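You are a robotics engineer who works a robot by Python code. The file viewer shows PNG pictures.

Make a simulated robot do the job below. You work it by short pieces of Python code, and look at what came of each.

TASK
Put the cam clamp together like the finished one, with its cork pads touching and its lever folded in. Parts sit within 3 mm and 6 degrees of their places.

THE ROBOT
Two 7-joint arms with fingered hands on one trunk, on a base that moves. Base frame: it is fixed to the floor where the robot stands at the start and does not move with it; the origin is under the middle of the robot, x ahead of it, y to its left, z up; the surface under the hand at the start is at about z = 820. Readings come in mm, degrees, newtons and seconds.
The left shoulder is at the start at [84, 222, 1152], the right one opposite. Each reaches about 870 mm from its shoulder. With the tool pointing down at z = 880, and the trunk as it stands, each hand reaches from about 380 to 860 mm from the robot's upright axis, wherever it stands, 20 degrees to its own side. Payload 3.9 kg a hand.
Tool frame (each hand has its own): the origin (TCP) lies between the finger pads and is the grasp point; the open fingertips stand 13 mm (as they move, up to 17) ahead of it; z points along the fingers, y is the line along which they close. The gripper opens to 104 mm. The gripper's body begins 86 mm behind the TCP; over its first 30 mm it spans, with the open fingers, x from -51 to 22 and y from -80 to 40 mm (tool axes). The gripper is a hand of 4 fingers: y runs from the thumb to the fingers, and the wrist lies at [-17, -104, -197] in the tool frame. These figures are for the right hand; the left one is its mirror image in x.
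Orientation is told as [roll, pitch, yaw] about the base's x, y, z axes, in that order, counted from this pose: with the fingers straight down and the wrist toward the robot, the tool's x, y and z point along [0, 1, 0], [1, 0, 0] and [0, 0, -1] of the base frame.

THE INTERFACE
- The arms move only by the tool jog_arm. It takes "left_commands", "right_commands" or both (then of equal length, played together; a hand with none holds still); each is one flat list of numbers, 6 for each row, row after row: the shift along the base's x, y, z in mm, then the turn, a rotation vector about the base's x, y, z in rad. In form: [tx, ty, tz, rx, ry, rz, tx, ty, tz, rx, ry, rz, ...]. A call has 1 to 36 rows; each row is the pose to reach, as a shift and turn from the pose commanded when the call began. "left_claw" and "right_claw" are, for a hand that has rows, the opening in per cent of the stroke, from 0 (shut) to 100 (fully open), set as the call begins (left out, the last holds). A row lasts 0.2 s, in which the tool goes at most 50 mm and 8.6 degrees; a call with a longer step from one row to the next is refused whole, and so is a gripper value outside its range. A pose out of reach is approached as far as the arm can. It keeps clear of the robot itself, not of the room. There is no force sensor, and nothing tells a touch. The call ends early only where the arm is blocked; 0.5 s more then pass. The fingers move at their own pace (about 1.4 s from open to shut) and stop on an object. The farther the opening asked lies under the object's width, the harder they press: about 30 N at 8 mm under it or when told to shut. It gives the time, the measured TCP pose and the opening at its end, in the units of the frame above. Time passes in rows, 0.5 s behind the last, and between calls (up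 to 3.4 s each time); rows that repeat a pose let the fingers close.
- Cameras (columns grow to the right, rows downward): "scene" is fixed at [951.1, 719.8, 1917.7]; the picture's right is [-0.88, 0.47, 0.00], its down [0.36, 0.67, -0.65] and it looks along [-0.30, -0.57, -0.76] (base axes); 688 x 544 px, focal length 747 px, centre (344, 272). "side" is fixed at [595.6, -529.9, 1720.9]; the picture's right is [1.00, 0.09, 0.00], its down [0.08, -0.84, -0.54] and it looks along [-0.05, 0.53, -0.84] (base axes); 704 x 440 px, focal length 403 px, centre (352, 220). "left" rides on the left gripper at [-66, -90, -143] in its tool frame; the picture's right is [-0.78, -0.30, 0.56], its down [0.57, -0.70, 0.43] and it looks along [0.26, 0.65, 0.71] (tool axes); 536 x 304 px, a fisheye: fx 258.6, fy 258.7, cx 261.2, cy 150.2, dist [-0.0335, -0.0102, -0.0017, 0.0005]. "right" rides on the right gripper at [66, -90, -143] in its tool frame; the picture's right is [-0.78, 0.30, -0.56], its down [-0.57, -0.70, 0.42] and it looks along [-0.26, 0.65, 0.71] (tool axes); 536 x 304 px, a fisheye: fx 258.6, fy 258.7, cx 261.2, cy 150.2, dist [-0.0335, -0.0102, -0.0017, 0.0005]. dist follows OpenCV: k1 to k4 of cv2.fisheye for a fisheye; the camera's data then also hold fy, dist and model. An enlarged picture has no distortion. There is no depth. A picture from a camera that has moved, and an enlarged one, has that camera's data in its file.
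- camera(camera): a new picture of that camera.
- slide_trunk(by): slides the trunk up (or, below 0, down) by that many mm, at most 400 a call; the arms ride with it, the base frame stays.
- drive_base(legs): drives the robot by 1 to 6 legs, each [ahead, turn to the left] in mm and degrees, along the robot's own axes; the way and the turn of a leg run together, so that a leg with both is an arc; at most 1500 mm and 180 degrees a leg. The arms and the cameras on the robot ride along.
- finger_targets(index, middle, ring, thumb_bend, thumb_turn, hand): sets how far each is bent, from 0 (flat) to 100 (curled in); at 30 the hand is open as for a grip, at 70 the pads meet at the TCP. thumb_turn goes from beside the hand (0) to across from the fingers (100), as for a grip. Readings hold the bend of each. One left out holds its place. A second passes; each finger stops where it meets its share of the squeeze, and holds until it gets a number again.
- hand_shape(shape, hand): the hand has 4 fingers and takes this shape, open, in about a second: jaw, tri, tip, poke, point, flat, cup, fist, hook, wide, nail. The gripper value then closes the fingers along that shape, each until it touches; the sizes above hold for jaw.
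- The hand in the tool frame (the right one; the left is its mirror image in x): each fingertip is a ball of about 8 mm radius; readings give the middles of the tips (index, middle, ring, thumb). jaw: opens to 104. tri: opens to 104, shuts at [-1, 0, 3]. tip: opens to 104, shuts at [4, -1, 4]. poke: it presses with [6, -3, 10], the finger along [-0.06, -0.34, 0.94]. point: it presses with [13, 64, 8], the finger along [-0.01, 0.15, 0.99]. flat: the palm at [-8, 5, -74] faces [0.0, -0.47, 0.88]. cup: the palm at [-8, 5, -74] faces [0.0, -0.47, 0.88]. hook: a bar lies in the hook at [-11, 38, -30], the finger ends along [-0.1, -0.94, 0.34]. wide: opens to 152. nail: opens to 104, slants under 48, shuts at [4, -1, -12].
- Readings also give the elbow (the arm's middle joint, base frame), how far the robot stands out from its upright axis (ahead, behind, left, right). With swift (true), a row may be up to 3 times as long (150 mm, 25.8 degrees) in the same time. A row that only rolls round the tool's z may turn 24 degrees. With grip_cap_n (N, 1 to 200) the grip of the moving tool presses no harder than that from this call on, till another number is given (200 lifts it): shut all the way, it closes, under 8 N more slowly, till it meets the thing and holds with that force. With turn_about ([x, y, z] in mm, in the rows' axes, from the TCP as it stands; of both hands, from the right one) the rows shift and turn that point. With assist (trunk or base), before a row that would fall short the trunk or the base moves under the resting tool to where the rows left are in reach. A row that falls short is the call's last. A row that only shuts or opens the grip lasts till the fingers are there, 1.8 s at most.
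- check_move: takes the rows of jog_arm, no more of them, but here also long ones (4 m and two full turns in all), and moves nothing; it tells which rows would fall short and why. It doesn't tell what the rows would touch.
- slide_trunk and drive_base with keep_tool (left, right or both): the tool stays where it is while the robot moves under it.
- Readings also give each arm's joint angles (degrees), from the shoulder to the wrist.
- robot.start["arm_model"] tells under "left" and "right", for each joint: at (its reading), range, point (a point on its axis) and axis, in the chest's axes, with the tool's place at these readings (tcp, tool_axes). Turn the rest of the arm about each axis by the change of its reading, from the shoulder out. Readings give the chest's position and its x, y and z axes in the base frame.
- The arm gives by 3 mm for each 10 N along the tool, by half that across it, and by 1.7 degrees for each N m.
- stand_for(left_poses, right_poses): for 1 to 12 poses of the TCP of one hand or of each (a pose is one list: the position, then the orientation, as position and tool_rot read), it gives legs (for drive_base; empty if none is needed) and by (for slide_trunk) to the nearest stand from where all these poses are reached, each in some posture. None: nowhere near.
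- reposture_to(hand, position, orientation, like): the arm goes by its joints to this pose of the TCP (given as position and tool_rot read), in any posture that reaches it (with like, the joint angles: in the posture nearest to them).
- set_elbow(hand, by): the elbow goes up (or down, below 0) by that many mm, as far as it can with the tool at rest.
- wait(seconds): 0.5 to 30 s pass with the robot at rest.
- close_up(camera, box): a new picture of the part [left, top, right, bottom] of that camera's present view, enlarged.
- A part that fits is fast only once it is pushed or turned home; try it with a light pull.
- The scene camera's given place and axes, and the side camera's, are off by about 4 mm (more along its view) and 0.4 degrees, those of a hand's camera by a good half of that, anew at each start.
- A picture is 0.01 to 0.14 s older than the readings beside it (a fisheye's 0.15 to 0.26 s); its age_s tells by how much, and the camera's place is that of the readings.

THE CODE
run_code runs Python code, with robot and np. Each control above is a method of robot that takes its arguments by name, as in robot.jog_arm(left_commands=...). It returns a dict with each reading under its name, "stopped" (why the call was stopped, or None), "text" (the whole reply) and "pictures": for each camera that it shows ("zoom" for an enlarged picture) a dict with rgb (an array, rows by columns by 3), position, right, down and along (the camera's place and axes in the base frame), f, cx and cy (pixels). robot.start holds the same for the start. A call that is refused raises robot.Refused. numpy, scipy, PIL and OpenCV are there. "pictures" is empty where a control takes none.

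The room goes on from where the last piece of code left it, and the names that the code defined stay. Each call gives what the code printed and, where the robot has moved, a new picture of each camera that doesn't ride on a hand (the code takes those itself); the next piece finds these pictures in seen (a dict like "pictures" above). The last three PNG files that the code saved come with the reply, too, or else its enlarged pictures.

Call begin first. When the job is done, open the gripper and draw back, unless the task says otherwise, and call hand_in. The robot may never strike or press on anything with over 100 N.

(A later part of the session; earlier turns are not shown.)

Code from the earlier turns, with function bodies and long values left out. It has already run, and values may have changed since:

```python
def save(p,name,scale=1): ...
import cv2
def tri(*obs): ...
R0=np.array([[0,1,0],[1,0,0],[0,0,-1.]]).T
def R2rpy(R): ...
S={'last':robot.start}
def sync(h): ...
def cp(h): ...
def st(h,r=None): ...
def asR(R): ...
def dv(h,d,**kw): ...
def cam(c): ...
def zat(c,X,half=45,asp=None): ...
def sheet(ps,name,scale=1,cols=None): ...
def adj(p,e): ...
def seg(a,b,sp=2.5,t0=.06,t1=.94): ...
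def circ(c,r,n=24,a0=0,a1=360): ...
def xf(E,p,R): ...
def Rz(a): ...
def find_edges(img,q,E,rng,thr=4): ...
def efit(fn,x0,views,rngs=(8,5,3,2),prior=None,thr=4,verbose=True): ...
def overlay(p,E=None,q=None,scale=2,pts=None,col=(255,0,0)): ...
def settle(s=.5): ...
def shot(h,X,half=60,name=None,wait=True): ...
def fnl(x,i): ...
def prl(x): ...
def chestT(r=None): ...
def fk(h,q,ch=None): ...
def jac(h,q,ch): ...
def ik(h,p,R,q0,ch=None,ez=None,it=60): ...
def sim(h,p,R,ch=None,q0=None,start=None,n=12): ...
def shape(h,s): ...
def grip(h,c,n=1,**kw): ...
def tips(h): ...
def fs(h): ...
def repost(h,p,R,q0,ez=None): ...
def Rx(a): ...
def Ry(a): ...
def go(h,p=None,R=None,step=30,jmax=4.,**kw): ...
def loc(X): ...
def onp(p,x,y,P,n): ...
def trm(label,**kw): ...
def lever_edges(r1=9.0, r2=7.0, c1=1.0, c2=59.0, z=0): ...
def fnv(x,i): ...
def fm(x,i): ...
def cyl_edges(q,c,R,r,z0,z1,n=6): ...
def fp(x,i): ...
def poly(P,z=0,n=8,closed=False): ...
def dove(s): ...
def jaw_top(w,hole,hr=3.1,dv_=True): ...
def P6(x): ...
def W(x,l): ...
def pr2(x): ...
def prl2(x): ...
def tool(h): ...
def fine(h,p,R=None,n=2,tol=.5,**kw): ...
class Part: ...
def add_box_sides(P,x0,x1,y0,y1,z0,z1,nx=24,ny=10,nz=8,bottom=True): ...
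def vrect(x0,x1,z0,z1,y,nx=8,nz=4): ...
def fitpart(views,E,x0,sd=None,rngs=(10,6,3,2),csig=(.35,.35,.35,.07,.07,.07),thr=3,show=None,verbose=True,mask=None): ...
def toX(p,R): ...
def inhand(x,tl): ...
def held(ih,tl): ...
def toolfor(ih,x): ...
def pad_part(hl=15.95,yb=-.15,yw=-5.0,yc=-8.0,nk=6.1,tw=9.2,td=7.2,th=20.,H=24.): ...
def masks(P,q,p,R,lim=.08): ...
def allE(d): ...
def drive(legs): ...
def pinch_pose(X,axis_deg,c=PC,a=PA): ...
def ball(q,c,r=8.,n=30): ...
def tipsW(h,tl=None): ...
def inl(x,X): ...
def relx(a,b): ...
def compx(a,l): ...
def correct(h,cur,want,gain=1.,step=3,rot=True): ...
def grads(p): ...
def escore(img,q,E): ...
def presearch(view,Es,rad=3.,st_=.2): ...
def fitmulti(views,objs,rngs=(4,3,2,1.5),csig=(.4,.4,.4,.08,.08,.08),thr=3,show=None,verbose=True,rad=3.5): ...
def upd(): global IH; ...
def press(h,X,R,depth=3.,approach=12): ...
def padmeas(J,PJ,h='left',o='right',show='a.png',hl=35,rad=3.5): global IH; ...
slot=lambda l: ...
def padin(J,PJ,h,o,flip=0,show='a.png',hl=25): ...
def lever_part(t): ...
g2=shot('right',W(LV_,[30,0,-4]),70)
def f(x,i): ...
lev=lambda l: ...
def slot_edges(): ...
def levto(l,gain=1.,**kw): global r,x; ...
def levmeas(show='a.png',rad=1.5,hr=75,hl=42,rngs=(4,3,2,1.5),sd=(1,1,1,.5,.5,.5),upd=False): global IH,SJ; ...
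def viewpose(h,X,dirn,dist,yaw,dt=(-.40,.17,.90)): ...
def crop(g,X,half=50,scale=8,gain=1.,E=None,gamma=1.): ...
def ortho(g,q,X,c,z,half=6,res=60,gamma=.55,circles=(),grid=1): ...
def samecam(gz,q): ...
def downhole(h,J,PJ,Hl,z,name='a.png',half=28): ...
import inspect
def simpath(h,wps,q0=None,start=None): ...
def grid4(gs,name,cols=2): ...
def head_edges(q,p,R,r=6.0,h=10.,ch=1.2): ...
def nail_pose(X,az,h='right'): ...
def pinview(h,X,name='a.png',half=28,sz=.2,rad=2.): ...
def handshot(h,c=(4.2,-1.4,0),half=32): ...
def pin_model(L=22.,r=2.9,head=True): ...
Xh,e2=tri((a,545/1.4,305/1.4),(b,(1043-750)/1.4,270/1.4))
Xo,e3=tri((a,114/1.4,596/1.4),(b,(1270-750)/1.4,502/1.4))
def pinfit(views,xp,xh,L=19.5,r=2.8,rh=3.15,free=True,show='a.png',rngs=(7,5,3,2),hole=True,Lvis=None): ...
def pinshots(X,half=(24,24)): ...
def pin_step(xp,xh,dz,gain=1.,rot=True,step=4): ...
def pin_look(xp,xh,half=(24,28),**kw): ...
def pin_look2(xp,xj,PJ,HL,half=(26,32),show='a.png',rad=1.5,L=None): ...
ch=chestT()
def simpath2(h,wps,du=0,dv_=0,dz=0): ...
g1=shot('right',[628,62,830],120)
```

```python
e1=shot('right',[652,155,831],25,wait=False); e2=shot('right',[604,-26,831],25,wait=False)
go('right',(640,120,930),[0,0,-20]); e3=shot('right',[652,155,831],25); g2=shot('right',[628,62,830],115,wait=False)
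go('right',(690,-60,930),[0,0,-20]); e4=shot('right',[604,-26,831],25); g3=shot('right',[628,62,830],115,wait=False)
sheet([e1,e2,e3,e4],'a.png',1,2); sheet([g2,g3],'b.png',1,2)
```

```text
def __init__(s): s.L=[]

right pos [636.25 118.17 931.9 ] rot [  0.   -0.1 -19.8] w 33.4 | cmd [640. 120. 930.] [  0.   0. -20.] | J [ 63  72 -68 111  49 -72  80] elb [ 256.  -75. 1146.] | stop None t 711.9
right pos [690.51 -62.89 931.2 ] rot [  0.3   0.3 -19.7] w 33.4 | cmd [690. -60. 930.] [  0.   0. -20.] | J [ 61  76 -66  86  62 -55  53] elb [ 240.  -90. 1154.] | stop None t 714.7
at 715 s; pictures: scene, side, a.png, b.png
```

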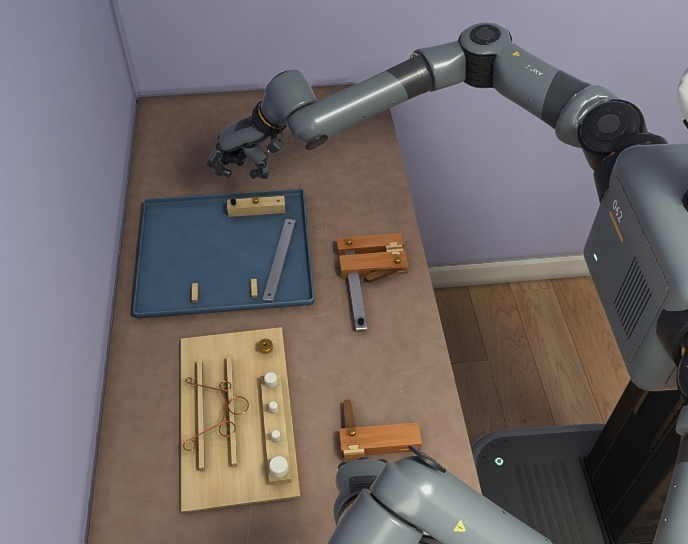

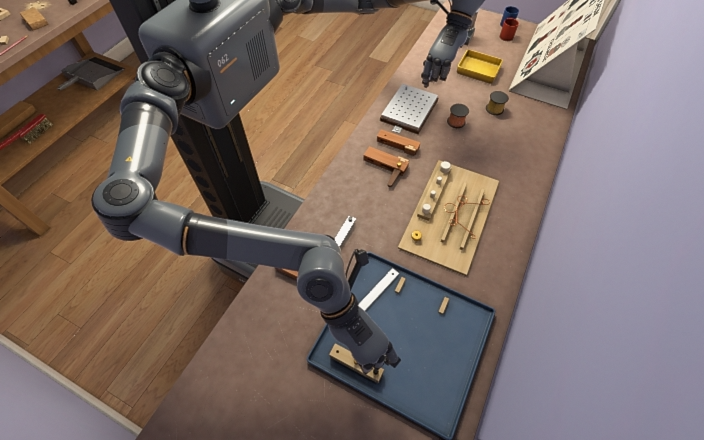

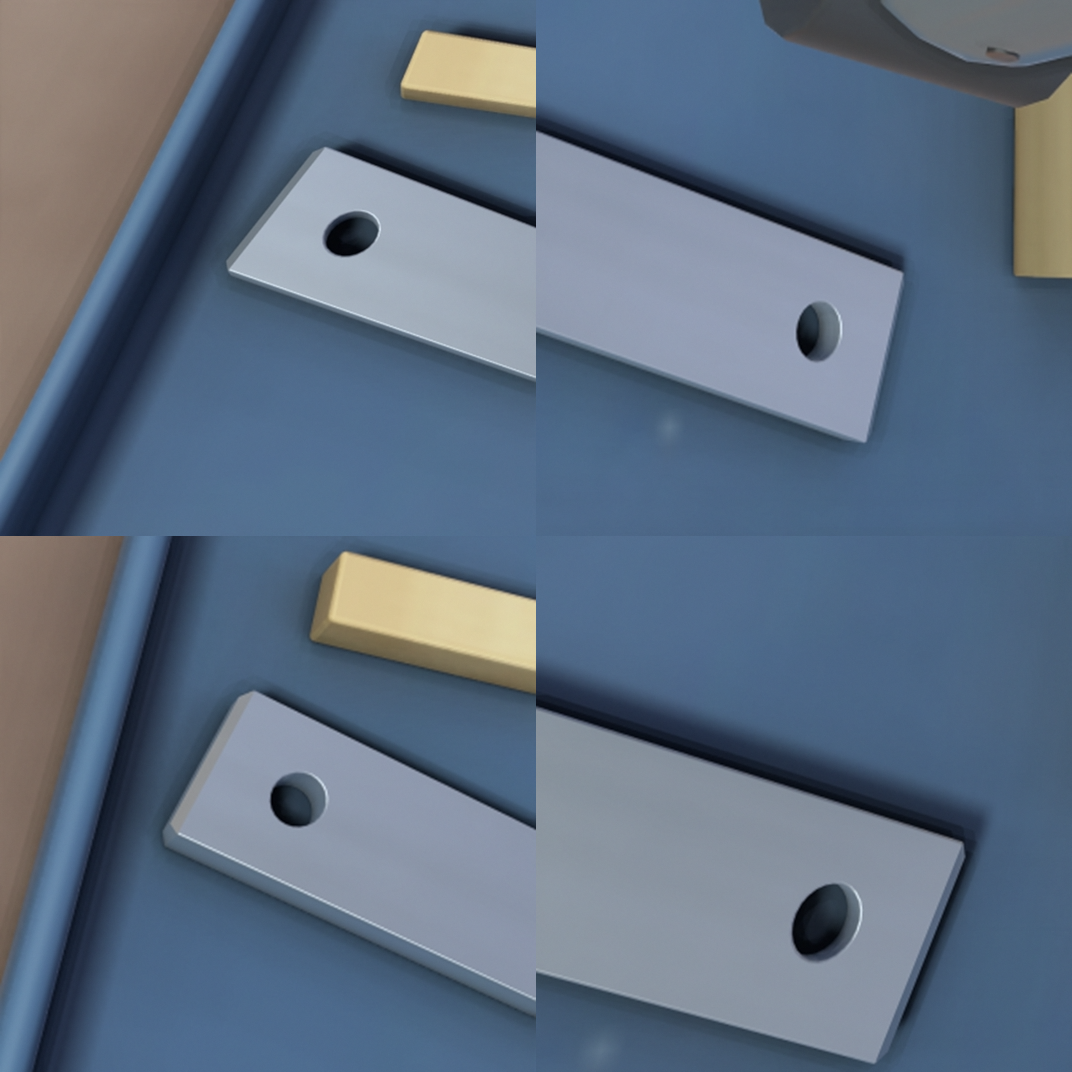

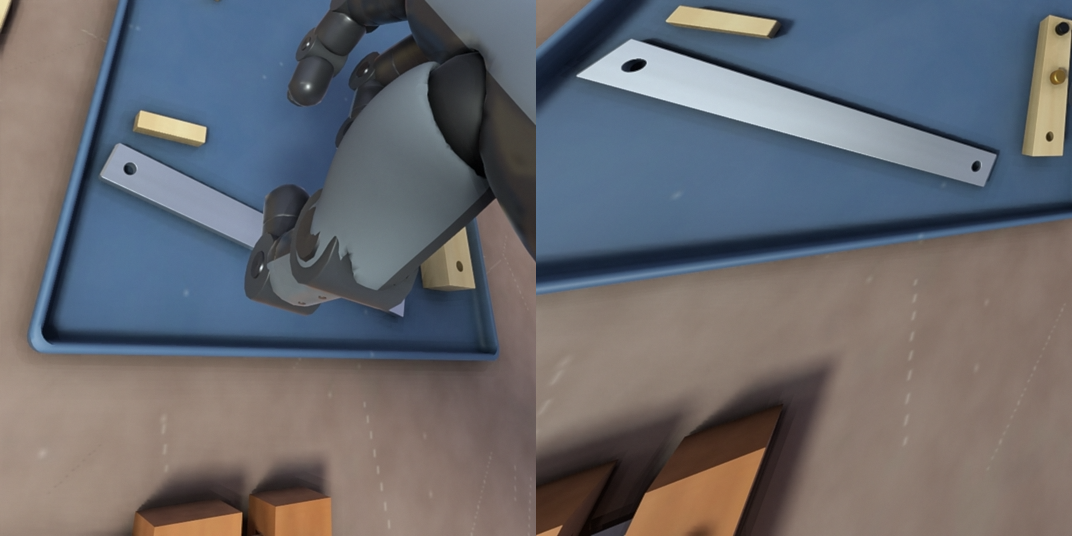

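```python
h1,_=tri((e1,352,233),(e3,299,799-536)); h2,_2=tri((e2,819-536,331),(e4,827-536,922-536)); print(h1,_,h2,_2)
def bar_top(hl,w,o1,o2,r=3.2):
    return np.r_[seg([-hl,w,0],[hl,w,0],70,.01,.99),seg([-hl,-w,0],[hl,-w,0],70,.01,.99),seg([hl,-w,0],[hl,w,0],10,.1,.9),seg([-hl,-w,0],[-hl,w,0],10,.1,.9),circ([hl-o1,0,0],r,20),circ([-hl+o2,0,0],r,20)]
vw=[e1,e2,e3,e4,g1,g3]; grp=[0,0,1,2,0,2]
c=(h1+h2)/2; yaw=np.degrees(np.arctan2(*(h1-h2)[[1,0]])); x0=np.r_[c,yaw,np.linalg.norm(h1-h2)/2+9,10,9,9]; n=len(x0); cs=np.array((.4,.4,.4,.08,.08,.08))
def f(x,i):
    q=adj(vw[i],x[n+6*i:n+6*i+6]); return q,xf(bar_top(*x[4:8]),*P6(x[:4]))
pri=lambda x:np.r_[(x[:n]-x0)/[2,2,1,1,2,.5,2,2],(x[n:].reshape(-1,6)/cs).ravel()]*.5
x=efit(f,np.r_[x0,np.zeros(6*len(vw))],vw,rngs=(12,8,5,3,2),prior=pri); print(x[:n])
sheet([overlay(vw[i],f(x,i)[1],f(x,i)[0],1) for i in range(6)],'a.png',1,3); BARX=x[:4].copy()
```

```text
[653.55 153.31 829.74] [0.30775339164676735, 0.307753391646606] [605.45 -25.77 832.53] [0.21823635508409692, 0.21823635508426895]
 view 0 n 56 / 200 med px 0.11; view 1 n 66 / 200 med px 0.11; view 2 n 59 / 200 med px 0.03; view 3 n 56 / 200 med px 0.05; view 4 n 200 / 200 med px 0.18; view 5 n 200 / 200 med px 0.09;
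[629.25  64.02 832.85  75.08 103.28   9.93  10.9   10.94]
at 715 s; pictures: a.png
```

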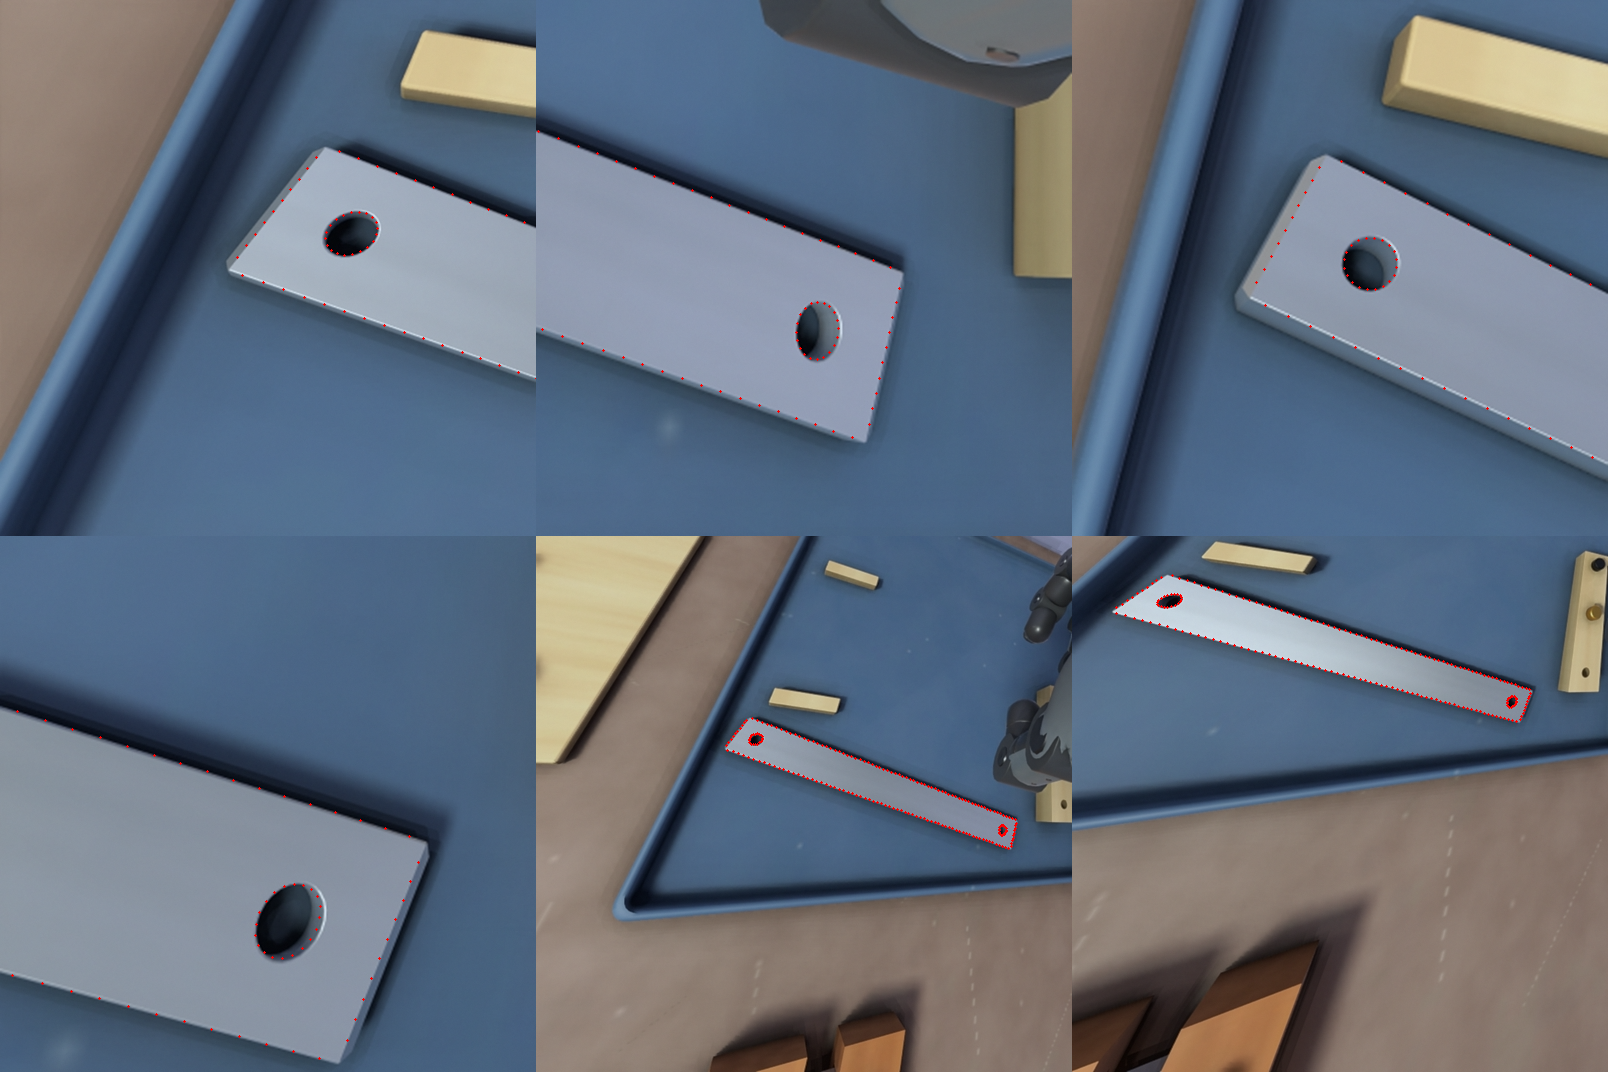

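```python
BHL,BW,BH=103.7,10.0,92.75
P_BAR=Part().add(np.r_[seg([-BHL,BW,0],[BHL,BW,0],70,.01,.99),seg([-BHL,-BW,0],[BHL,-BW,0],70,.01,.99),seg([BHL,-BW,0],[BHL,BW,0],8,.1,.9),seg([-BHL,-BW,0],[-BHL,BW,0],8,.1,.9),circ([BH,0,0],3.3,20),circ([-BH,0,0],3.3,20)],[0,0,1])
for sy in (1,-1): P_BAR.add(seg([-BHL,sy*BW,-6],[BHL,sy*BW,-6],50,.01,.99),[0,sy,-.25])
BARX,=fitmulti([e1,e2,e3,e4,g1,g3],[(P_BAR,[629.3,64,831.8,75.08],[2,2,1.5,1])],rngs=(8,5,3,2),rad=0); print(BARX)
NCB=np.array([4.35,-1.3,-12.5]); Rb=Rz(BARX[3]-90-14.8)@R0
pb=np.r_[BARX[:2],825.6+7]-Rb@NCB; print(pb,R2rpy(Rb))
go('right',pb+[0,0,80],Rb); fine('right',pb+[0,0,18],Rb,step=12)
def barlook(h,x,name='a.png',sz=.3):
    g=shot(h,W(x,[40,0,0]),75); g_=shot(h,W(x,[0,0,0]),30,wait=False)
    x,=fitmulti([g],[(P_BAR,x,[2,2,sz,1]+([2,2] if len(x)>4 else []))],rngs=(6,4,3,2),rad=2,csig=(.05,.05,.05,.01,.01,.01)); sheet([S['ov'][0],cv2.resize(np.asarray(g_['rgb']).astype(np.uint8),None,fx=1.5,fy=1.5)],name)
    p,R=g['tool']; print('bar',x,'pinch centre in bar',inl(x,p+R@NCB),'tips',[inl(x,t) for t in tipsW(h,g['tool'])[[0,3]]]); return x
BX=barlook('right',BARX)
```

```text
inliers [['50/54'], ['63/65'], ['48/57'], ['46/56'], ['194/196'], ['192/196']]
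[629.4   63.71 831.25  75.08]
[628.38  59.29 820.1 ] [  0.     0.   -29.72]
right pos [627.01  58.72 901.7 ] rot [ -0.   -0.2 -29.7] w 33.4 | cmd [628.38  59.29 900.1 ] [  0.     0.   -29.72] | J [ 58  76 -68 110  46 -71  86] elb [ 233.  -93. 1143.] | stop None t 717.9
right at [628.72  59.39 838.09] [ -0.05  -0.16 -29.58] want [628.38  59.29 838.1 ]
 inliers [['94/129']]
bar [628.84  63.75 830.95  75.12] pinch centre in bar [ 0.27 -0.86 19.79] tips [array([ -2.29, -25.42,  19.35]), array([ 2.36, 24.64, 19.82])]
at 721 s; pictures: scene, side, a.png
```

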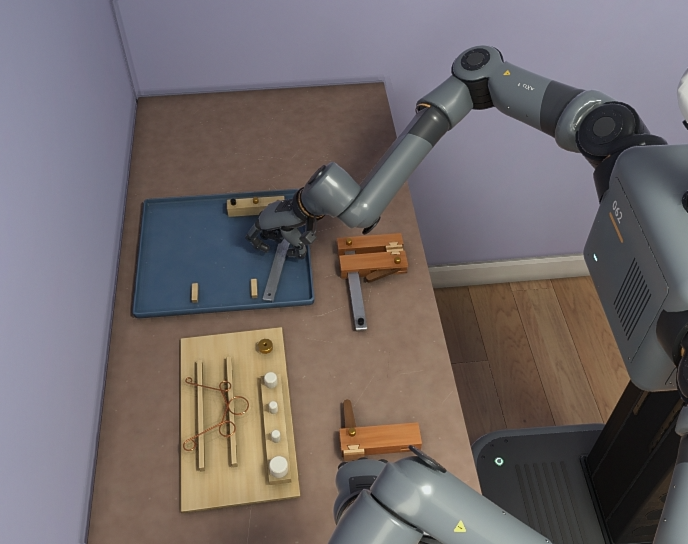

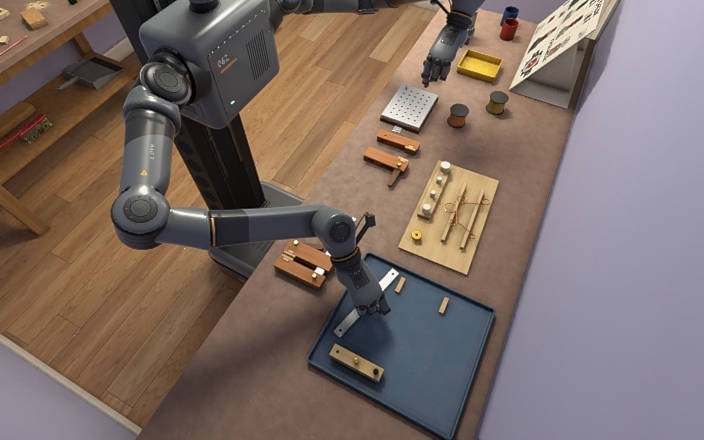

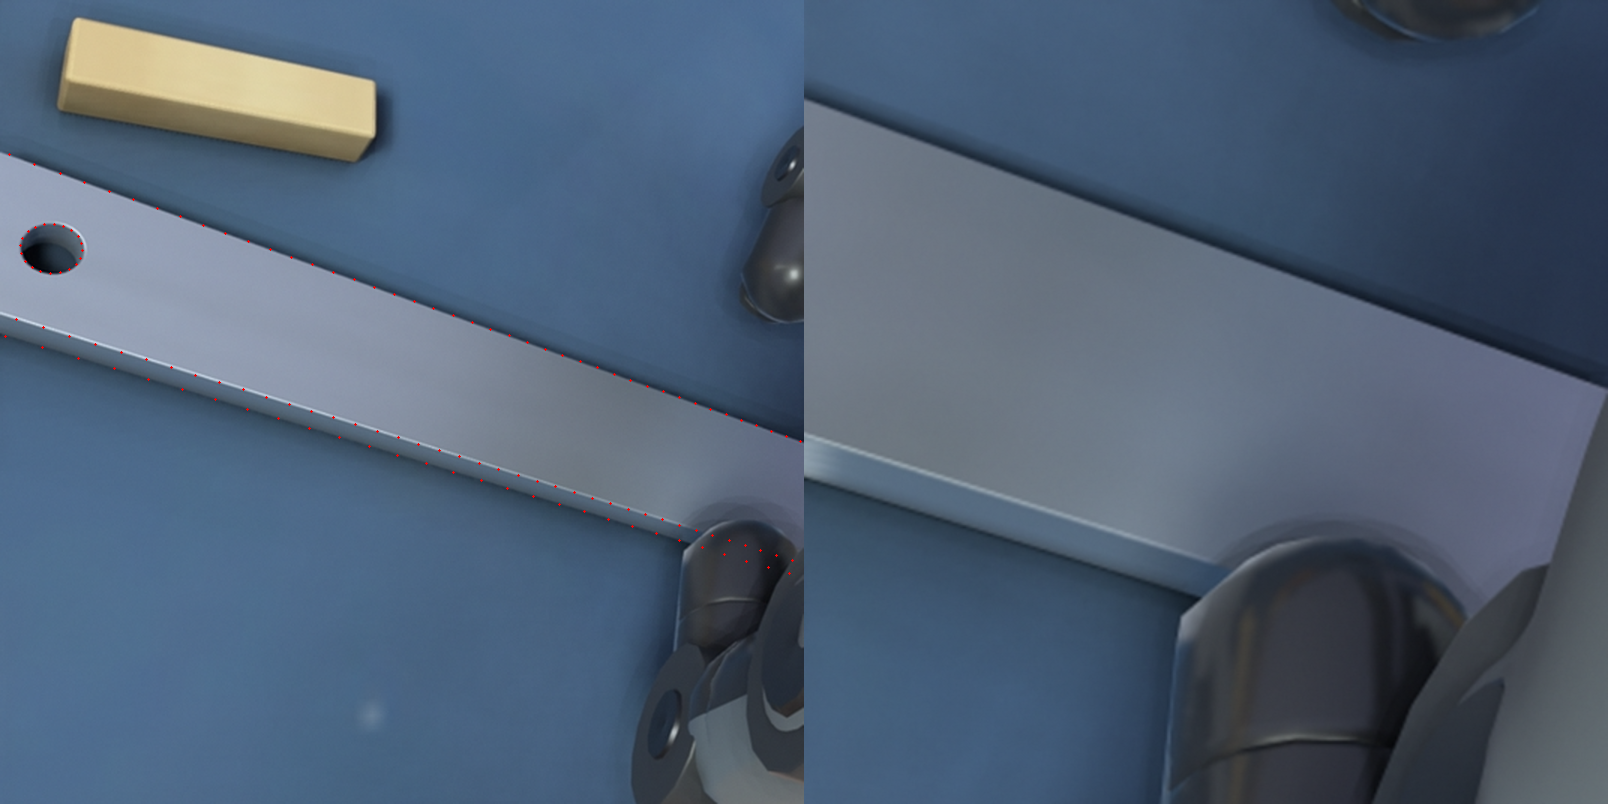

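```python
grip('right',28,n=2); dv('right',[-.6,0,-15],step=4,quiet=True)
def probe(h,steps,d=(0,0,-1.)):
    for i in range(steps):
        dv(h,d,step=1,quiet=True); settle(); t=tips(h); print('cmd z %.1f'%cp(h)[0][2],'tool',tool(h)[0],R2rpy(tool(h)[1]),'tips',t[0],t[3])
settle(); print(cp('right')[0],tool('right')[0]); probe('right',4)
BX=barlook('right',BX)
```

```text
[628.66  58.7  823.47] [628.67  59.71 822.57]
cmd z 822.5 tool [627.56  59.47 821.77] [ -0.01  -0.11 -29.52] tips [  8.7  20.5 -11.7] [  0.9 -24.4 -14.9]
cmd z 821.5 tool [628.49  57.66 820.85] [ -0.07  -0.15 -29.54] tips [  8.7  20.5 -11.7] [  0.9 -24.4 -14.9]
cmd z 820.5 tool [628.51  57.61 820.9 ] [ -0.07  -0.15 -29.54] tips [  8.7  20.5 -11.7] [  0.9 -24.4 -14.9]
cmd z 819.5 tool [627.56  58.8  819.27] [  0.    -0.15 -29.6 ] tips [  8.7  20.5 -11.7] [  0.9 -24.4 -14.9]
 inliers [['83/106']]
bar [628.98  64.31 830.58  75.11] pinch centre in bar [-1.05  0.18  1.34] tips [array([ -2.2, -23.3,   0.4]), array([ 1.48, 23.41,  3.67])]
at 727 s; pictures: scene, side, a.png
```

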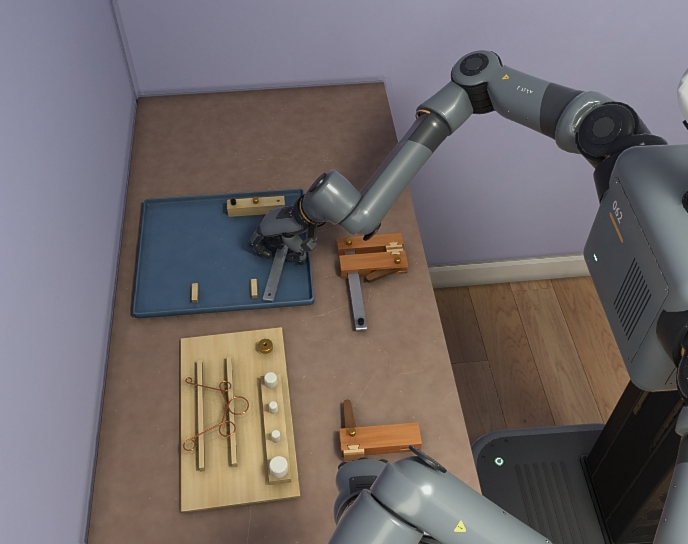

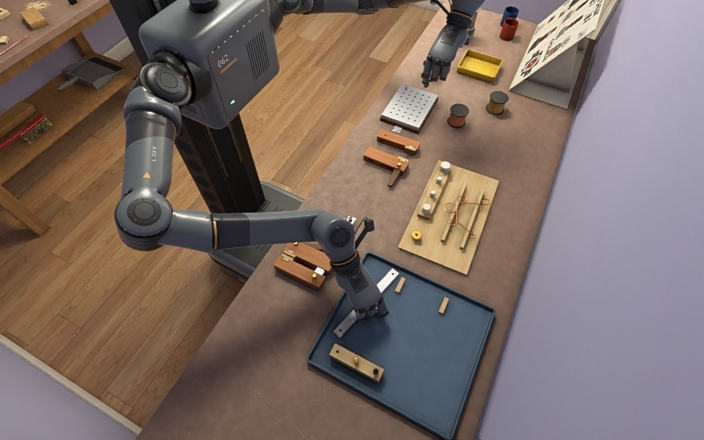

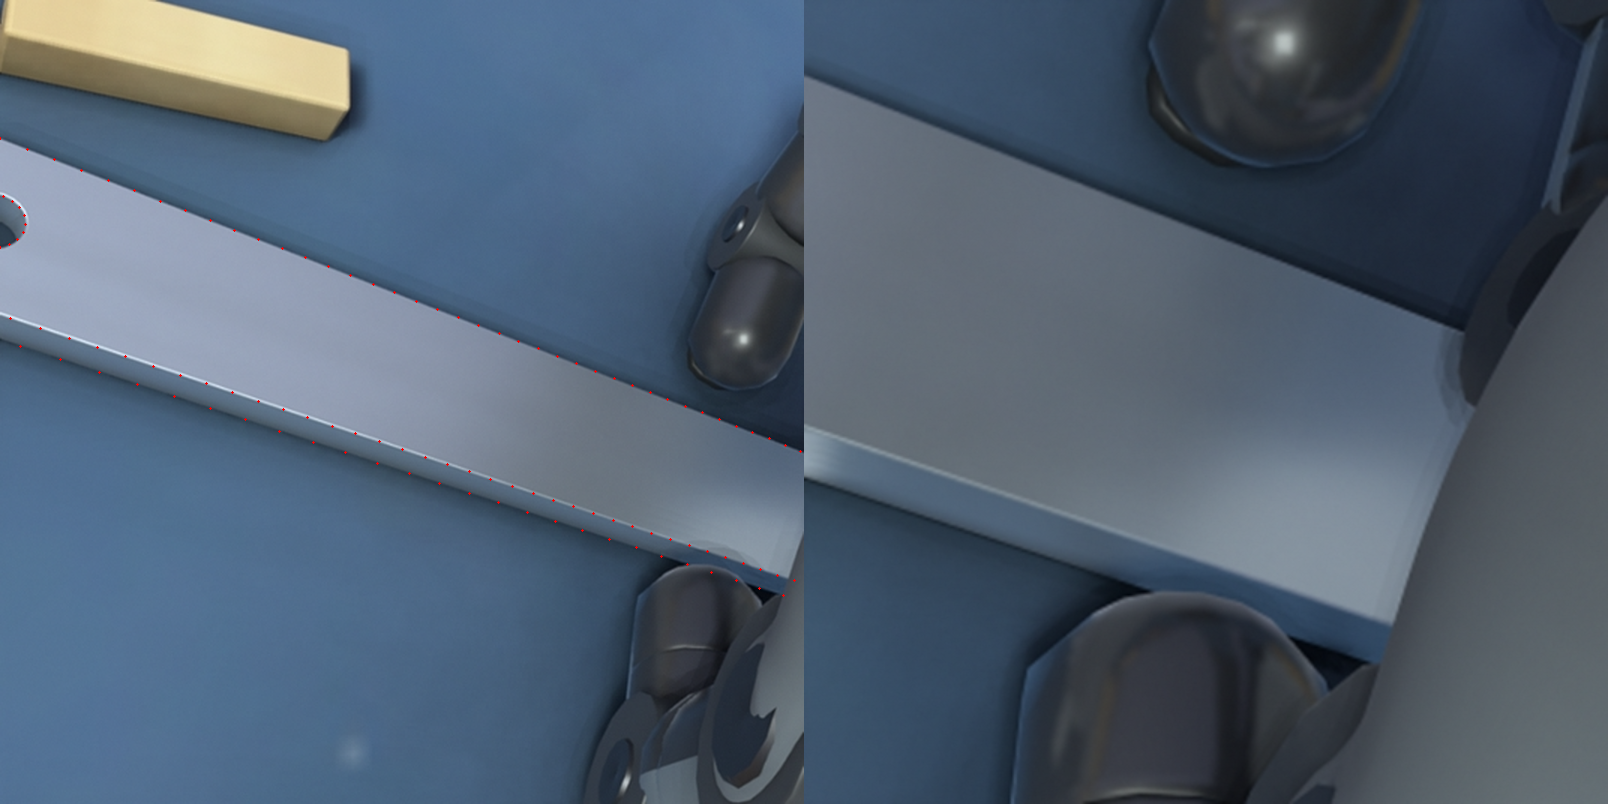

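```python
probe('right',3)
BX=barlook('right',BX)
```

```text
cmd z 818.5 tool [627.72  58.96 819.13] [  0.08  -0.24 -29.6 ] tips [  8.3  21.3 -12.7] [  1.  -22.6 -13.4]
cmd z 817.5 tool [628.46  59.03 819.75] [  0.1   -0.22 -29.6 ] tips [  8.3  21.3 -12.7] [ -0.4 -22.5 -13. ]
cmd z 816.5 tool [629.1   59.3  819.83] [  0.06  -0.3  -29.64] tips [  8.3  21.3 -12.7] [ -0.4 -22.5 -13. ]
 inliers [['85/109']]
bar [629.31  64.39 830.49  75.08] pinch centre in bar [-0.39 -0.94  1.83] tips [array([ -2.31, -23.8 ,   2.15]), array([ 0.4 , 20.78,  2.22])]
at 731 s; pictures: scene, side, a.png
```

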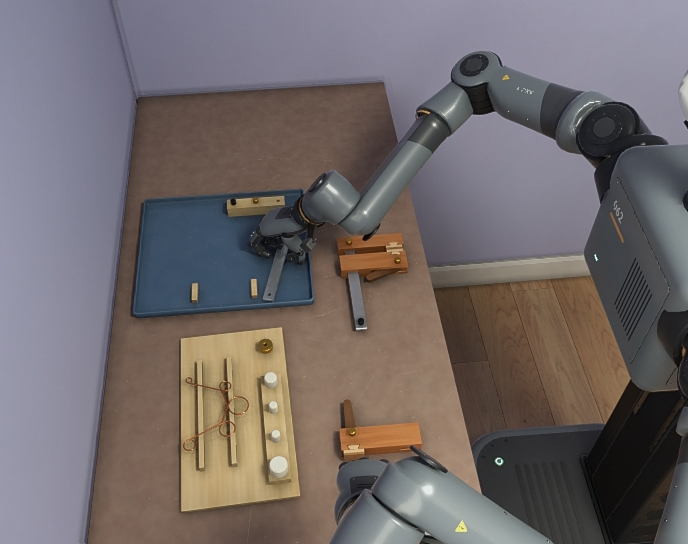

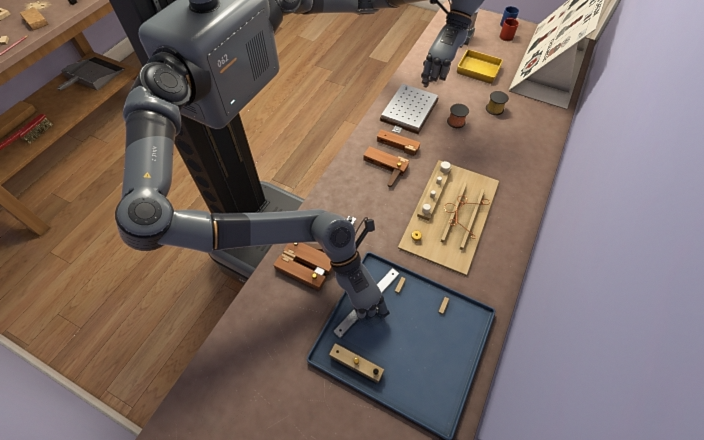

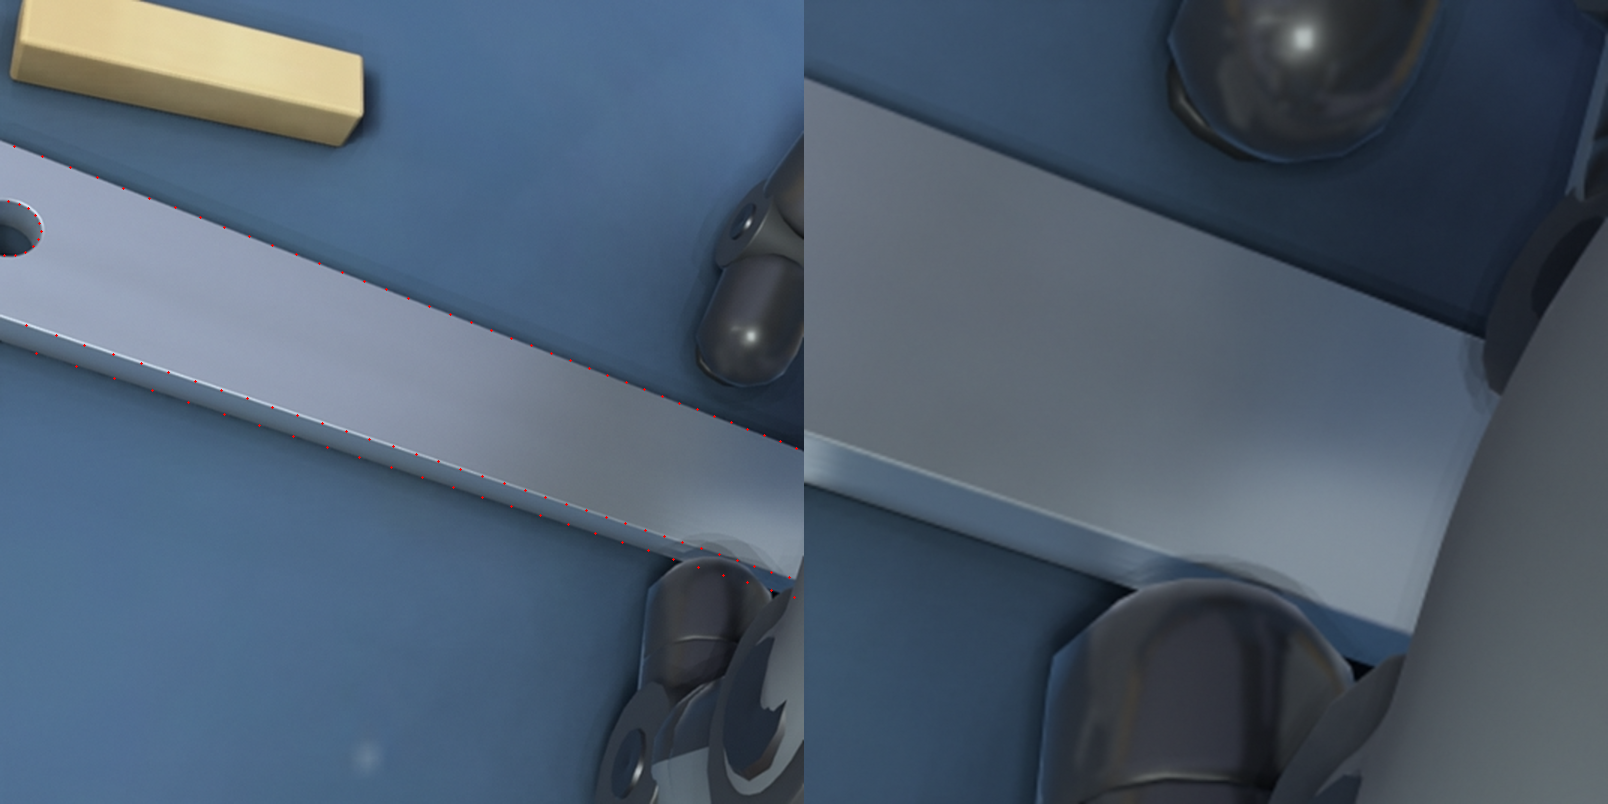

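```python
dv('right',[-.4,0,2],step=1); grip('right',0,n=4,grip_cap_n=8); fs('right'); BX=barlook('right',BX,'a.png')
IHb=inhand(np.r_[BX,0,0],tool('right'))
dv('right',[0,0,8],step=2); settle(); fs('right'); xq=held(IHb,tool('right')); print(xq)
BX6=barlook('right',xq,'b.png',sz=1.5)
```

```text
right pos [627.57  58.94 820.2 ] rot [  0.1  -0.2 -29.7] w 30.5 | cmd [628.26  58.7  818.47] [  0.     0.   -29.72] | J [ 51  70 -71 104  36 -65  90] elb [ 239.  -84. 1098.] | stop None t 732.1
right nail w 16.9 bend [74.0, 95.0, 97.0, 50.0, 100.0] tips [[7.3, 13.5, -12.3], [-10.9, -3.2, -47.9], [-29.7, -6.6, -56.8], [1.2, -18.2, -13.2]]
 inliers [['73/108']]
bar [628.43  64.45 830.26  75.08] pinch centre in bar [-1.29 -0.71  1.81] tips [array([ -2.19, -15.78,   1.66]), array([-1.61, 17.16,  3.26])]
right pos [626.9   57.15 825.9 ] rot [ -0.1  -0.1 -29.6] w 12.3 | cmd [628.26  58.7  826.47] [  0.     0.   -29.72] | J [ 52  70 -72 104  37 -65  90] elb [ 238.  -86. 1108.] | stop None t 735.6
right nail w 12.3 bend [74.0, 100.0, 100.0, 50.0, 100.0] tips [[7.7, 12.0, -11.3], [-10.6, -1.6, -57.5], [-29.3, -4.1, -64.8], [0.4, -17.4, -11.7]]
[627.99  63.15 836.43  75.1    0.09   0.01]
 inliers [['34/109']]
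bar [626.48  63.64 837.71  73.26  -5.65  -0.59] pinch centre in bar [-1.34 -2.4   0.26] tips [array([ -1.05, -15.93,  -2.27]), array([-1.62, 14.18,  1.07])]
at 737 s; pictures: scene, side, a.png, b.png
```

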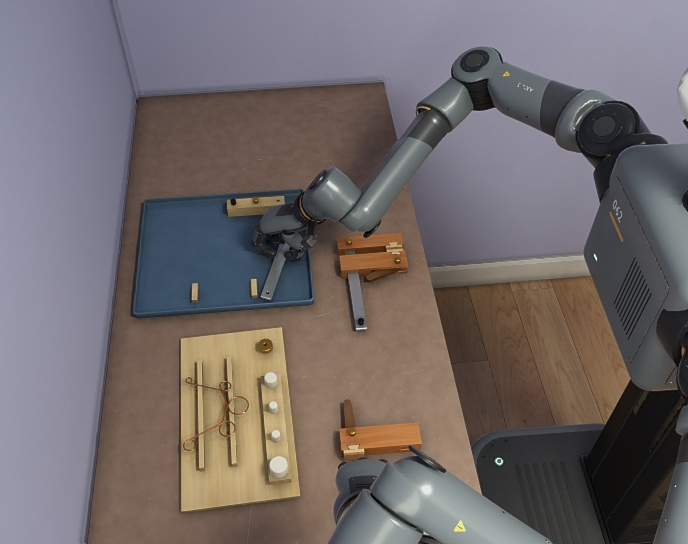

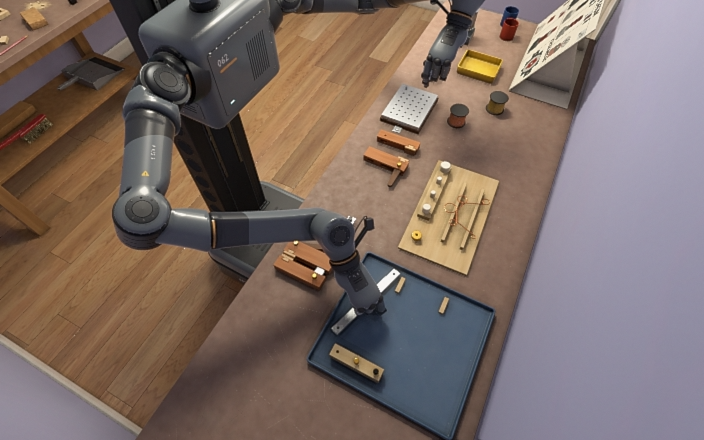

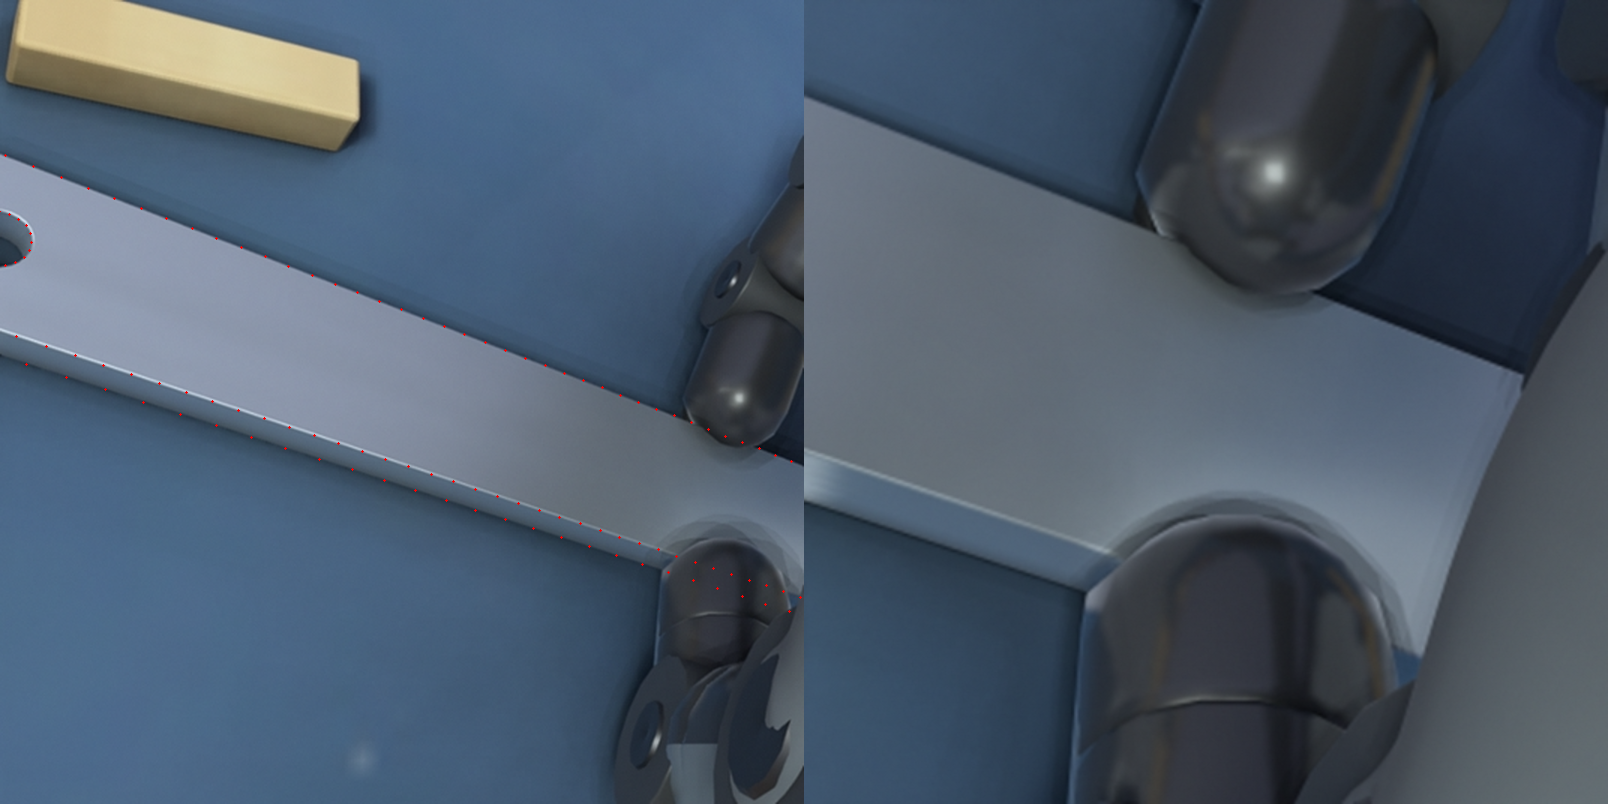

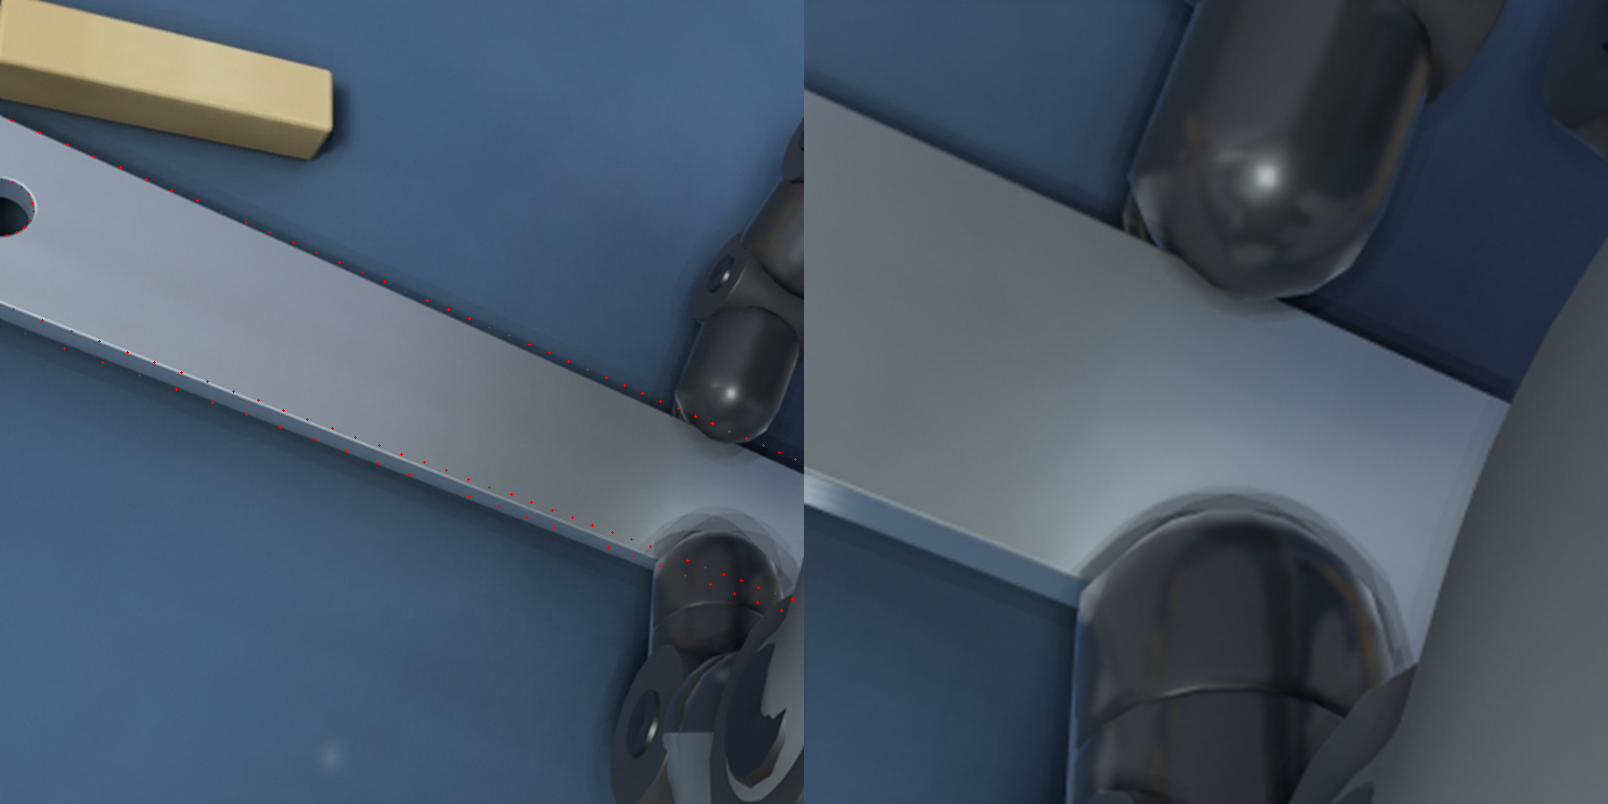

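```python
BT=5.0
P_BAR=Part().add(np.r_[seg([-BHL,BW,0],[BHL,BW,0],70,.01,.99),seg([-BHL,-BW,0],[BHL,-BW,0],70,.01,.99),seg([BHL,-BW,0],[BHL,BW,0],8,.1,.9),seg([-BHL,-BW,0],[-BHL,BW,0],8,.1,.9),circ([BH,0,0],3.3,20),circ([-BH,0,0],3.3,20)],[0,0,1])
for sy in (1,-1): P_BAR.add(seg([-BHL,sy*BW,-BT],[BHL,sy*BW,-BT],50,.01,.99),[0,sy,-.25])
g=shot('right',W(BX6,[60,0,0]),70); s1=zat('side',[628,64,833],125); s2=zat('scene',[628,64,833],125); fs('right')
x,=fitmulti([g],[(P_BAR,[627.5,63.5,835.5,72,-8,0],[2,2,2,2,6,2])],rngs=(12,8,6,4,3,2),rad=0,csig=(.05,.05,.05,.01,.01,.01),show='a.png'); print(x)
sheet([s1,s2],'b.png',1.3)
```

```text
right nail w 12.3 bend [74.0, 100.0, 100.0, 50.0, 100.0] tips [[7.7, 12.0, -11.3], [-10.6, -1.6, -57.5], [-29.3, -4.1, -64.8], [0.4, -17.4, -11.7]]
 inliers [['82/90']]
[625.    64.2  837.8   72.11  -4.53  -0.32]
at 737 s; pictures: scene, side, a.png, b.png
```

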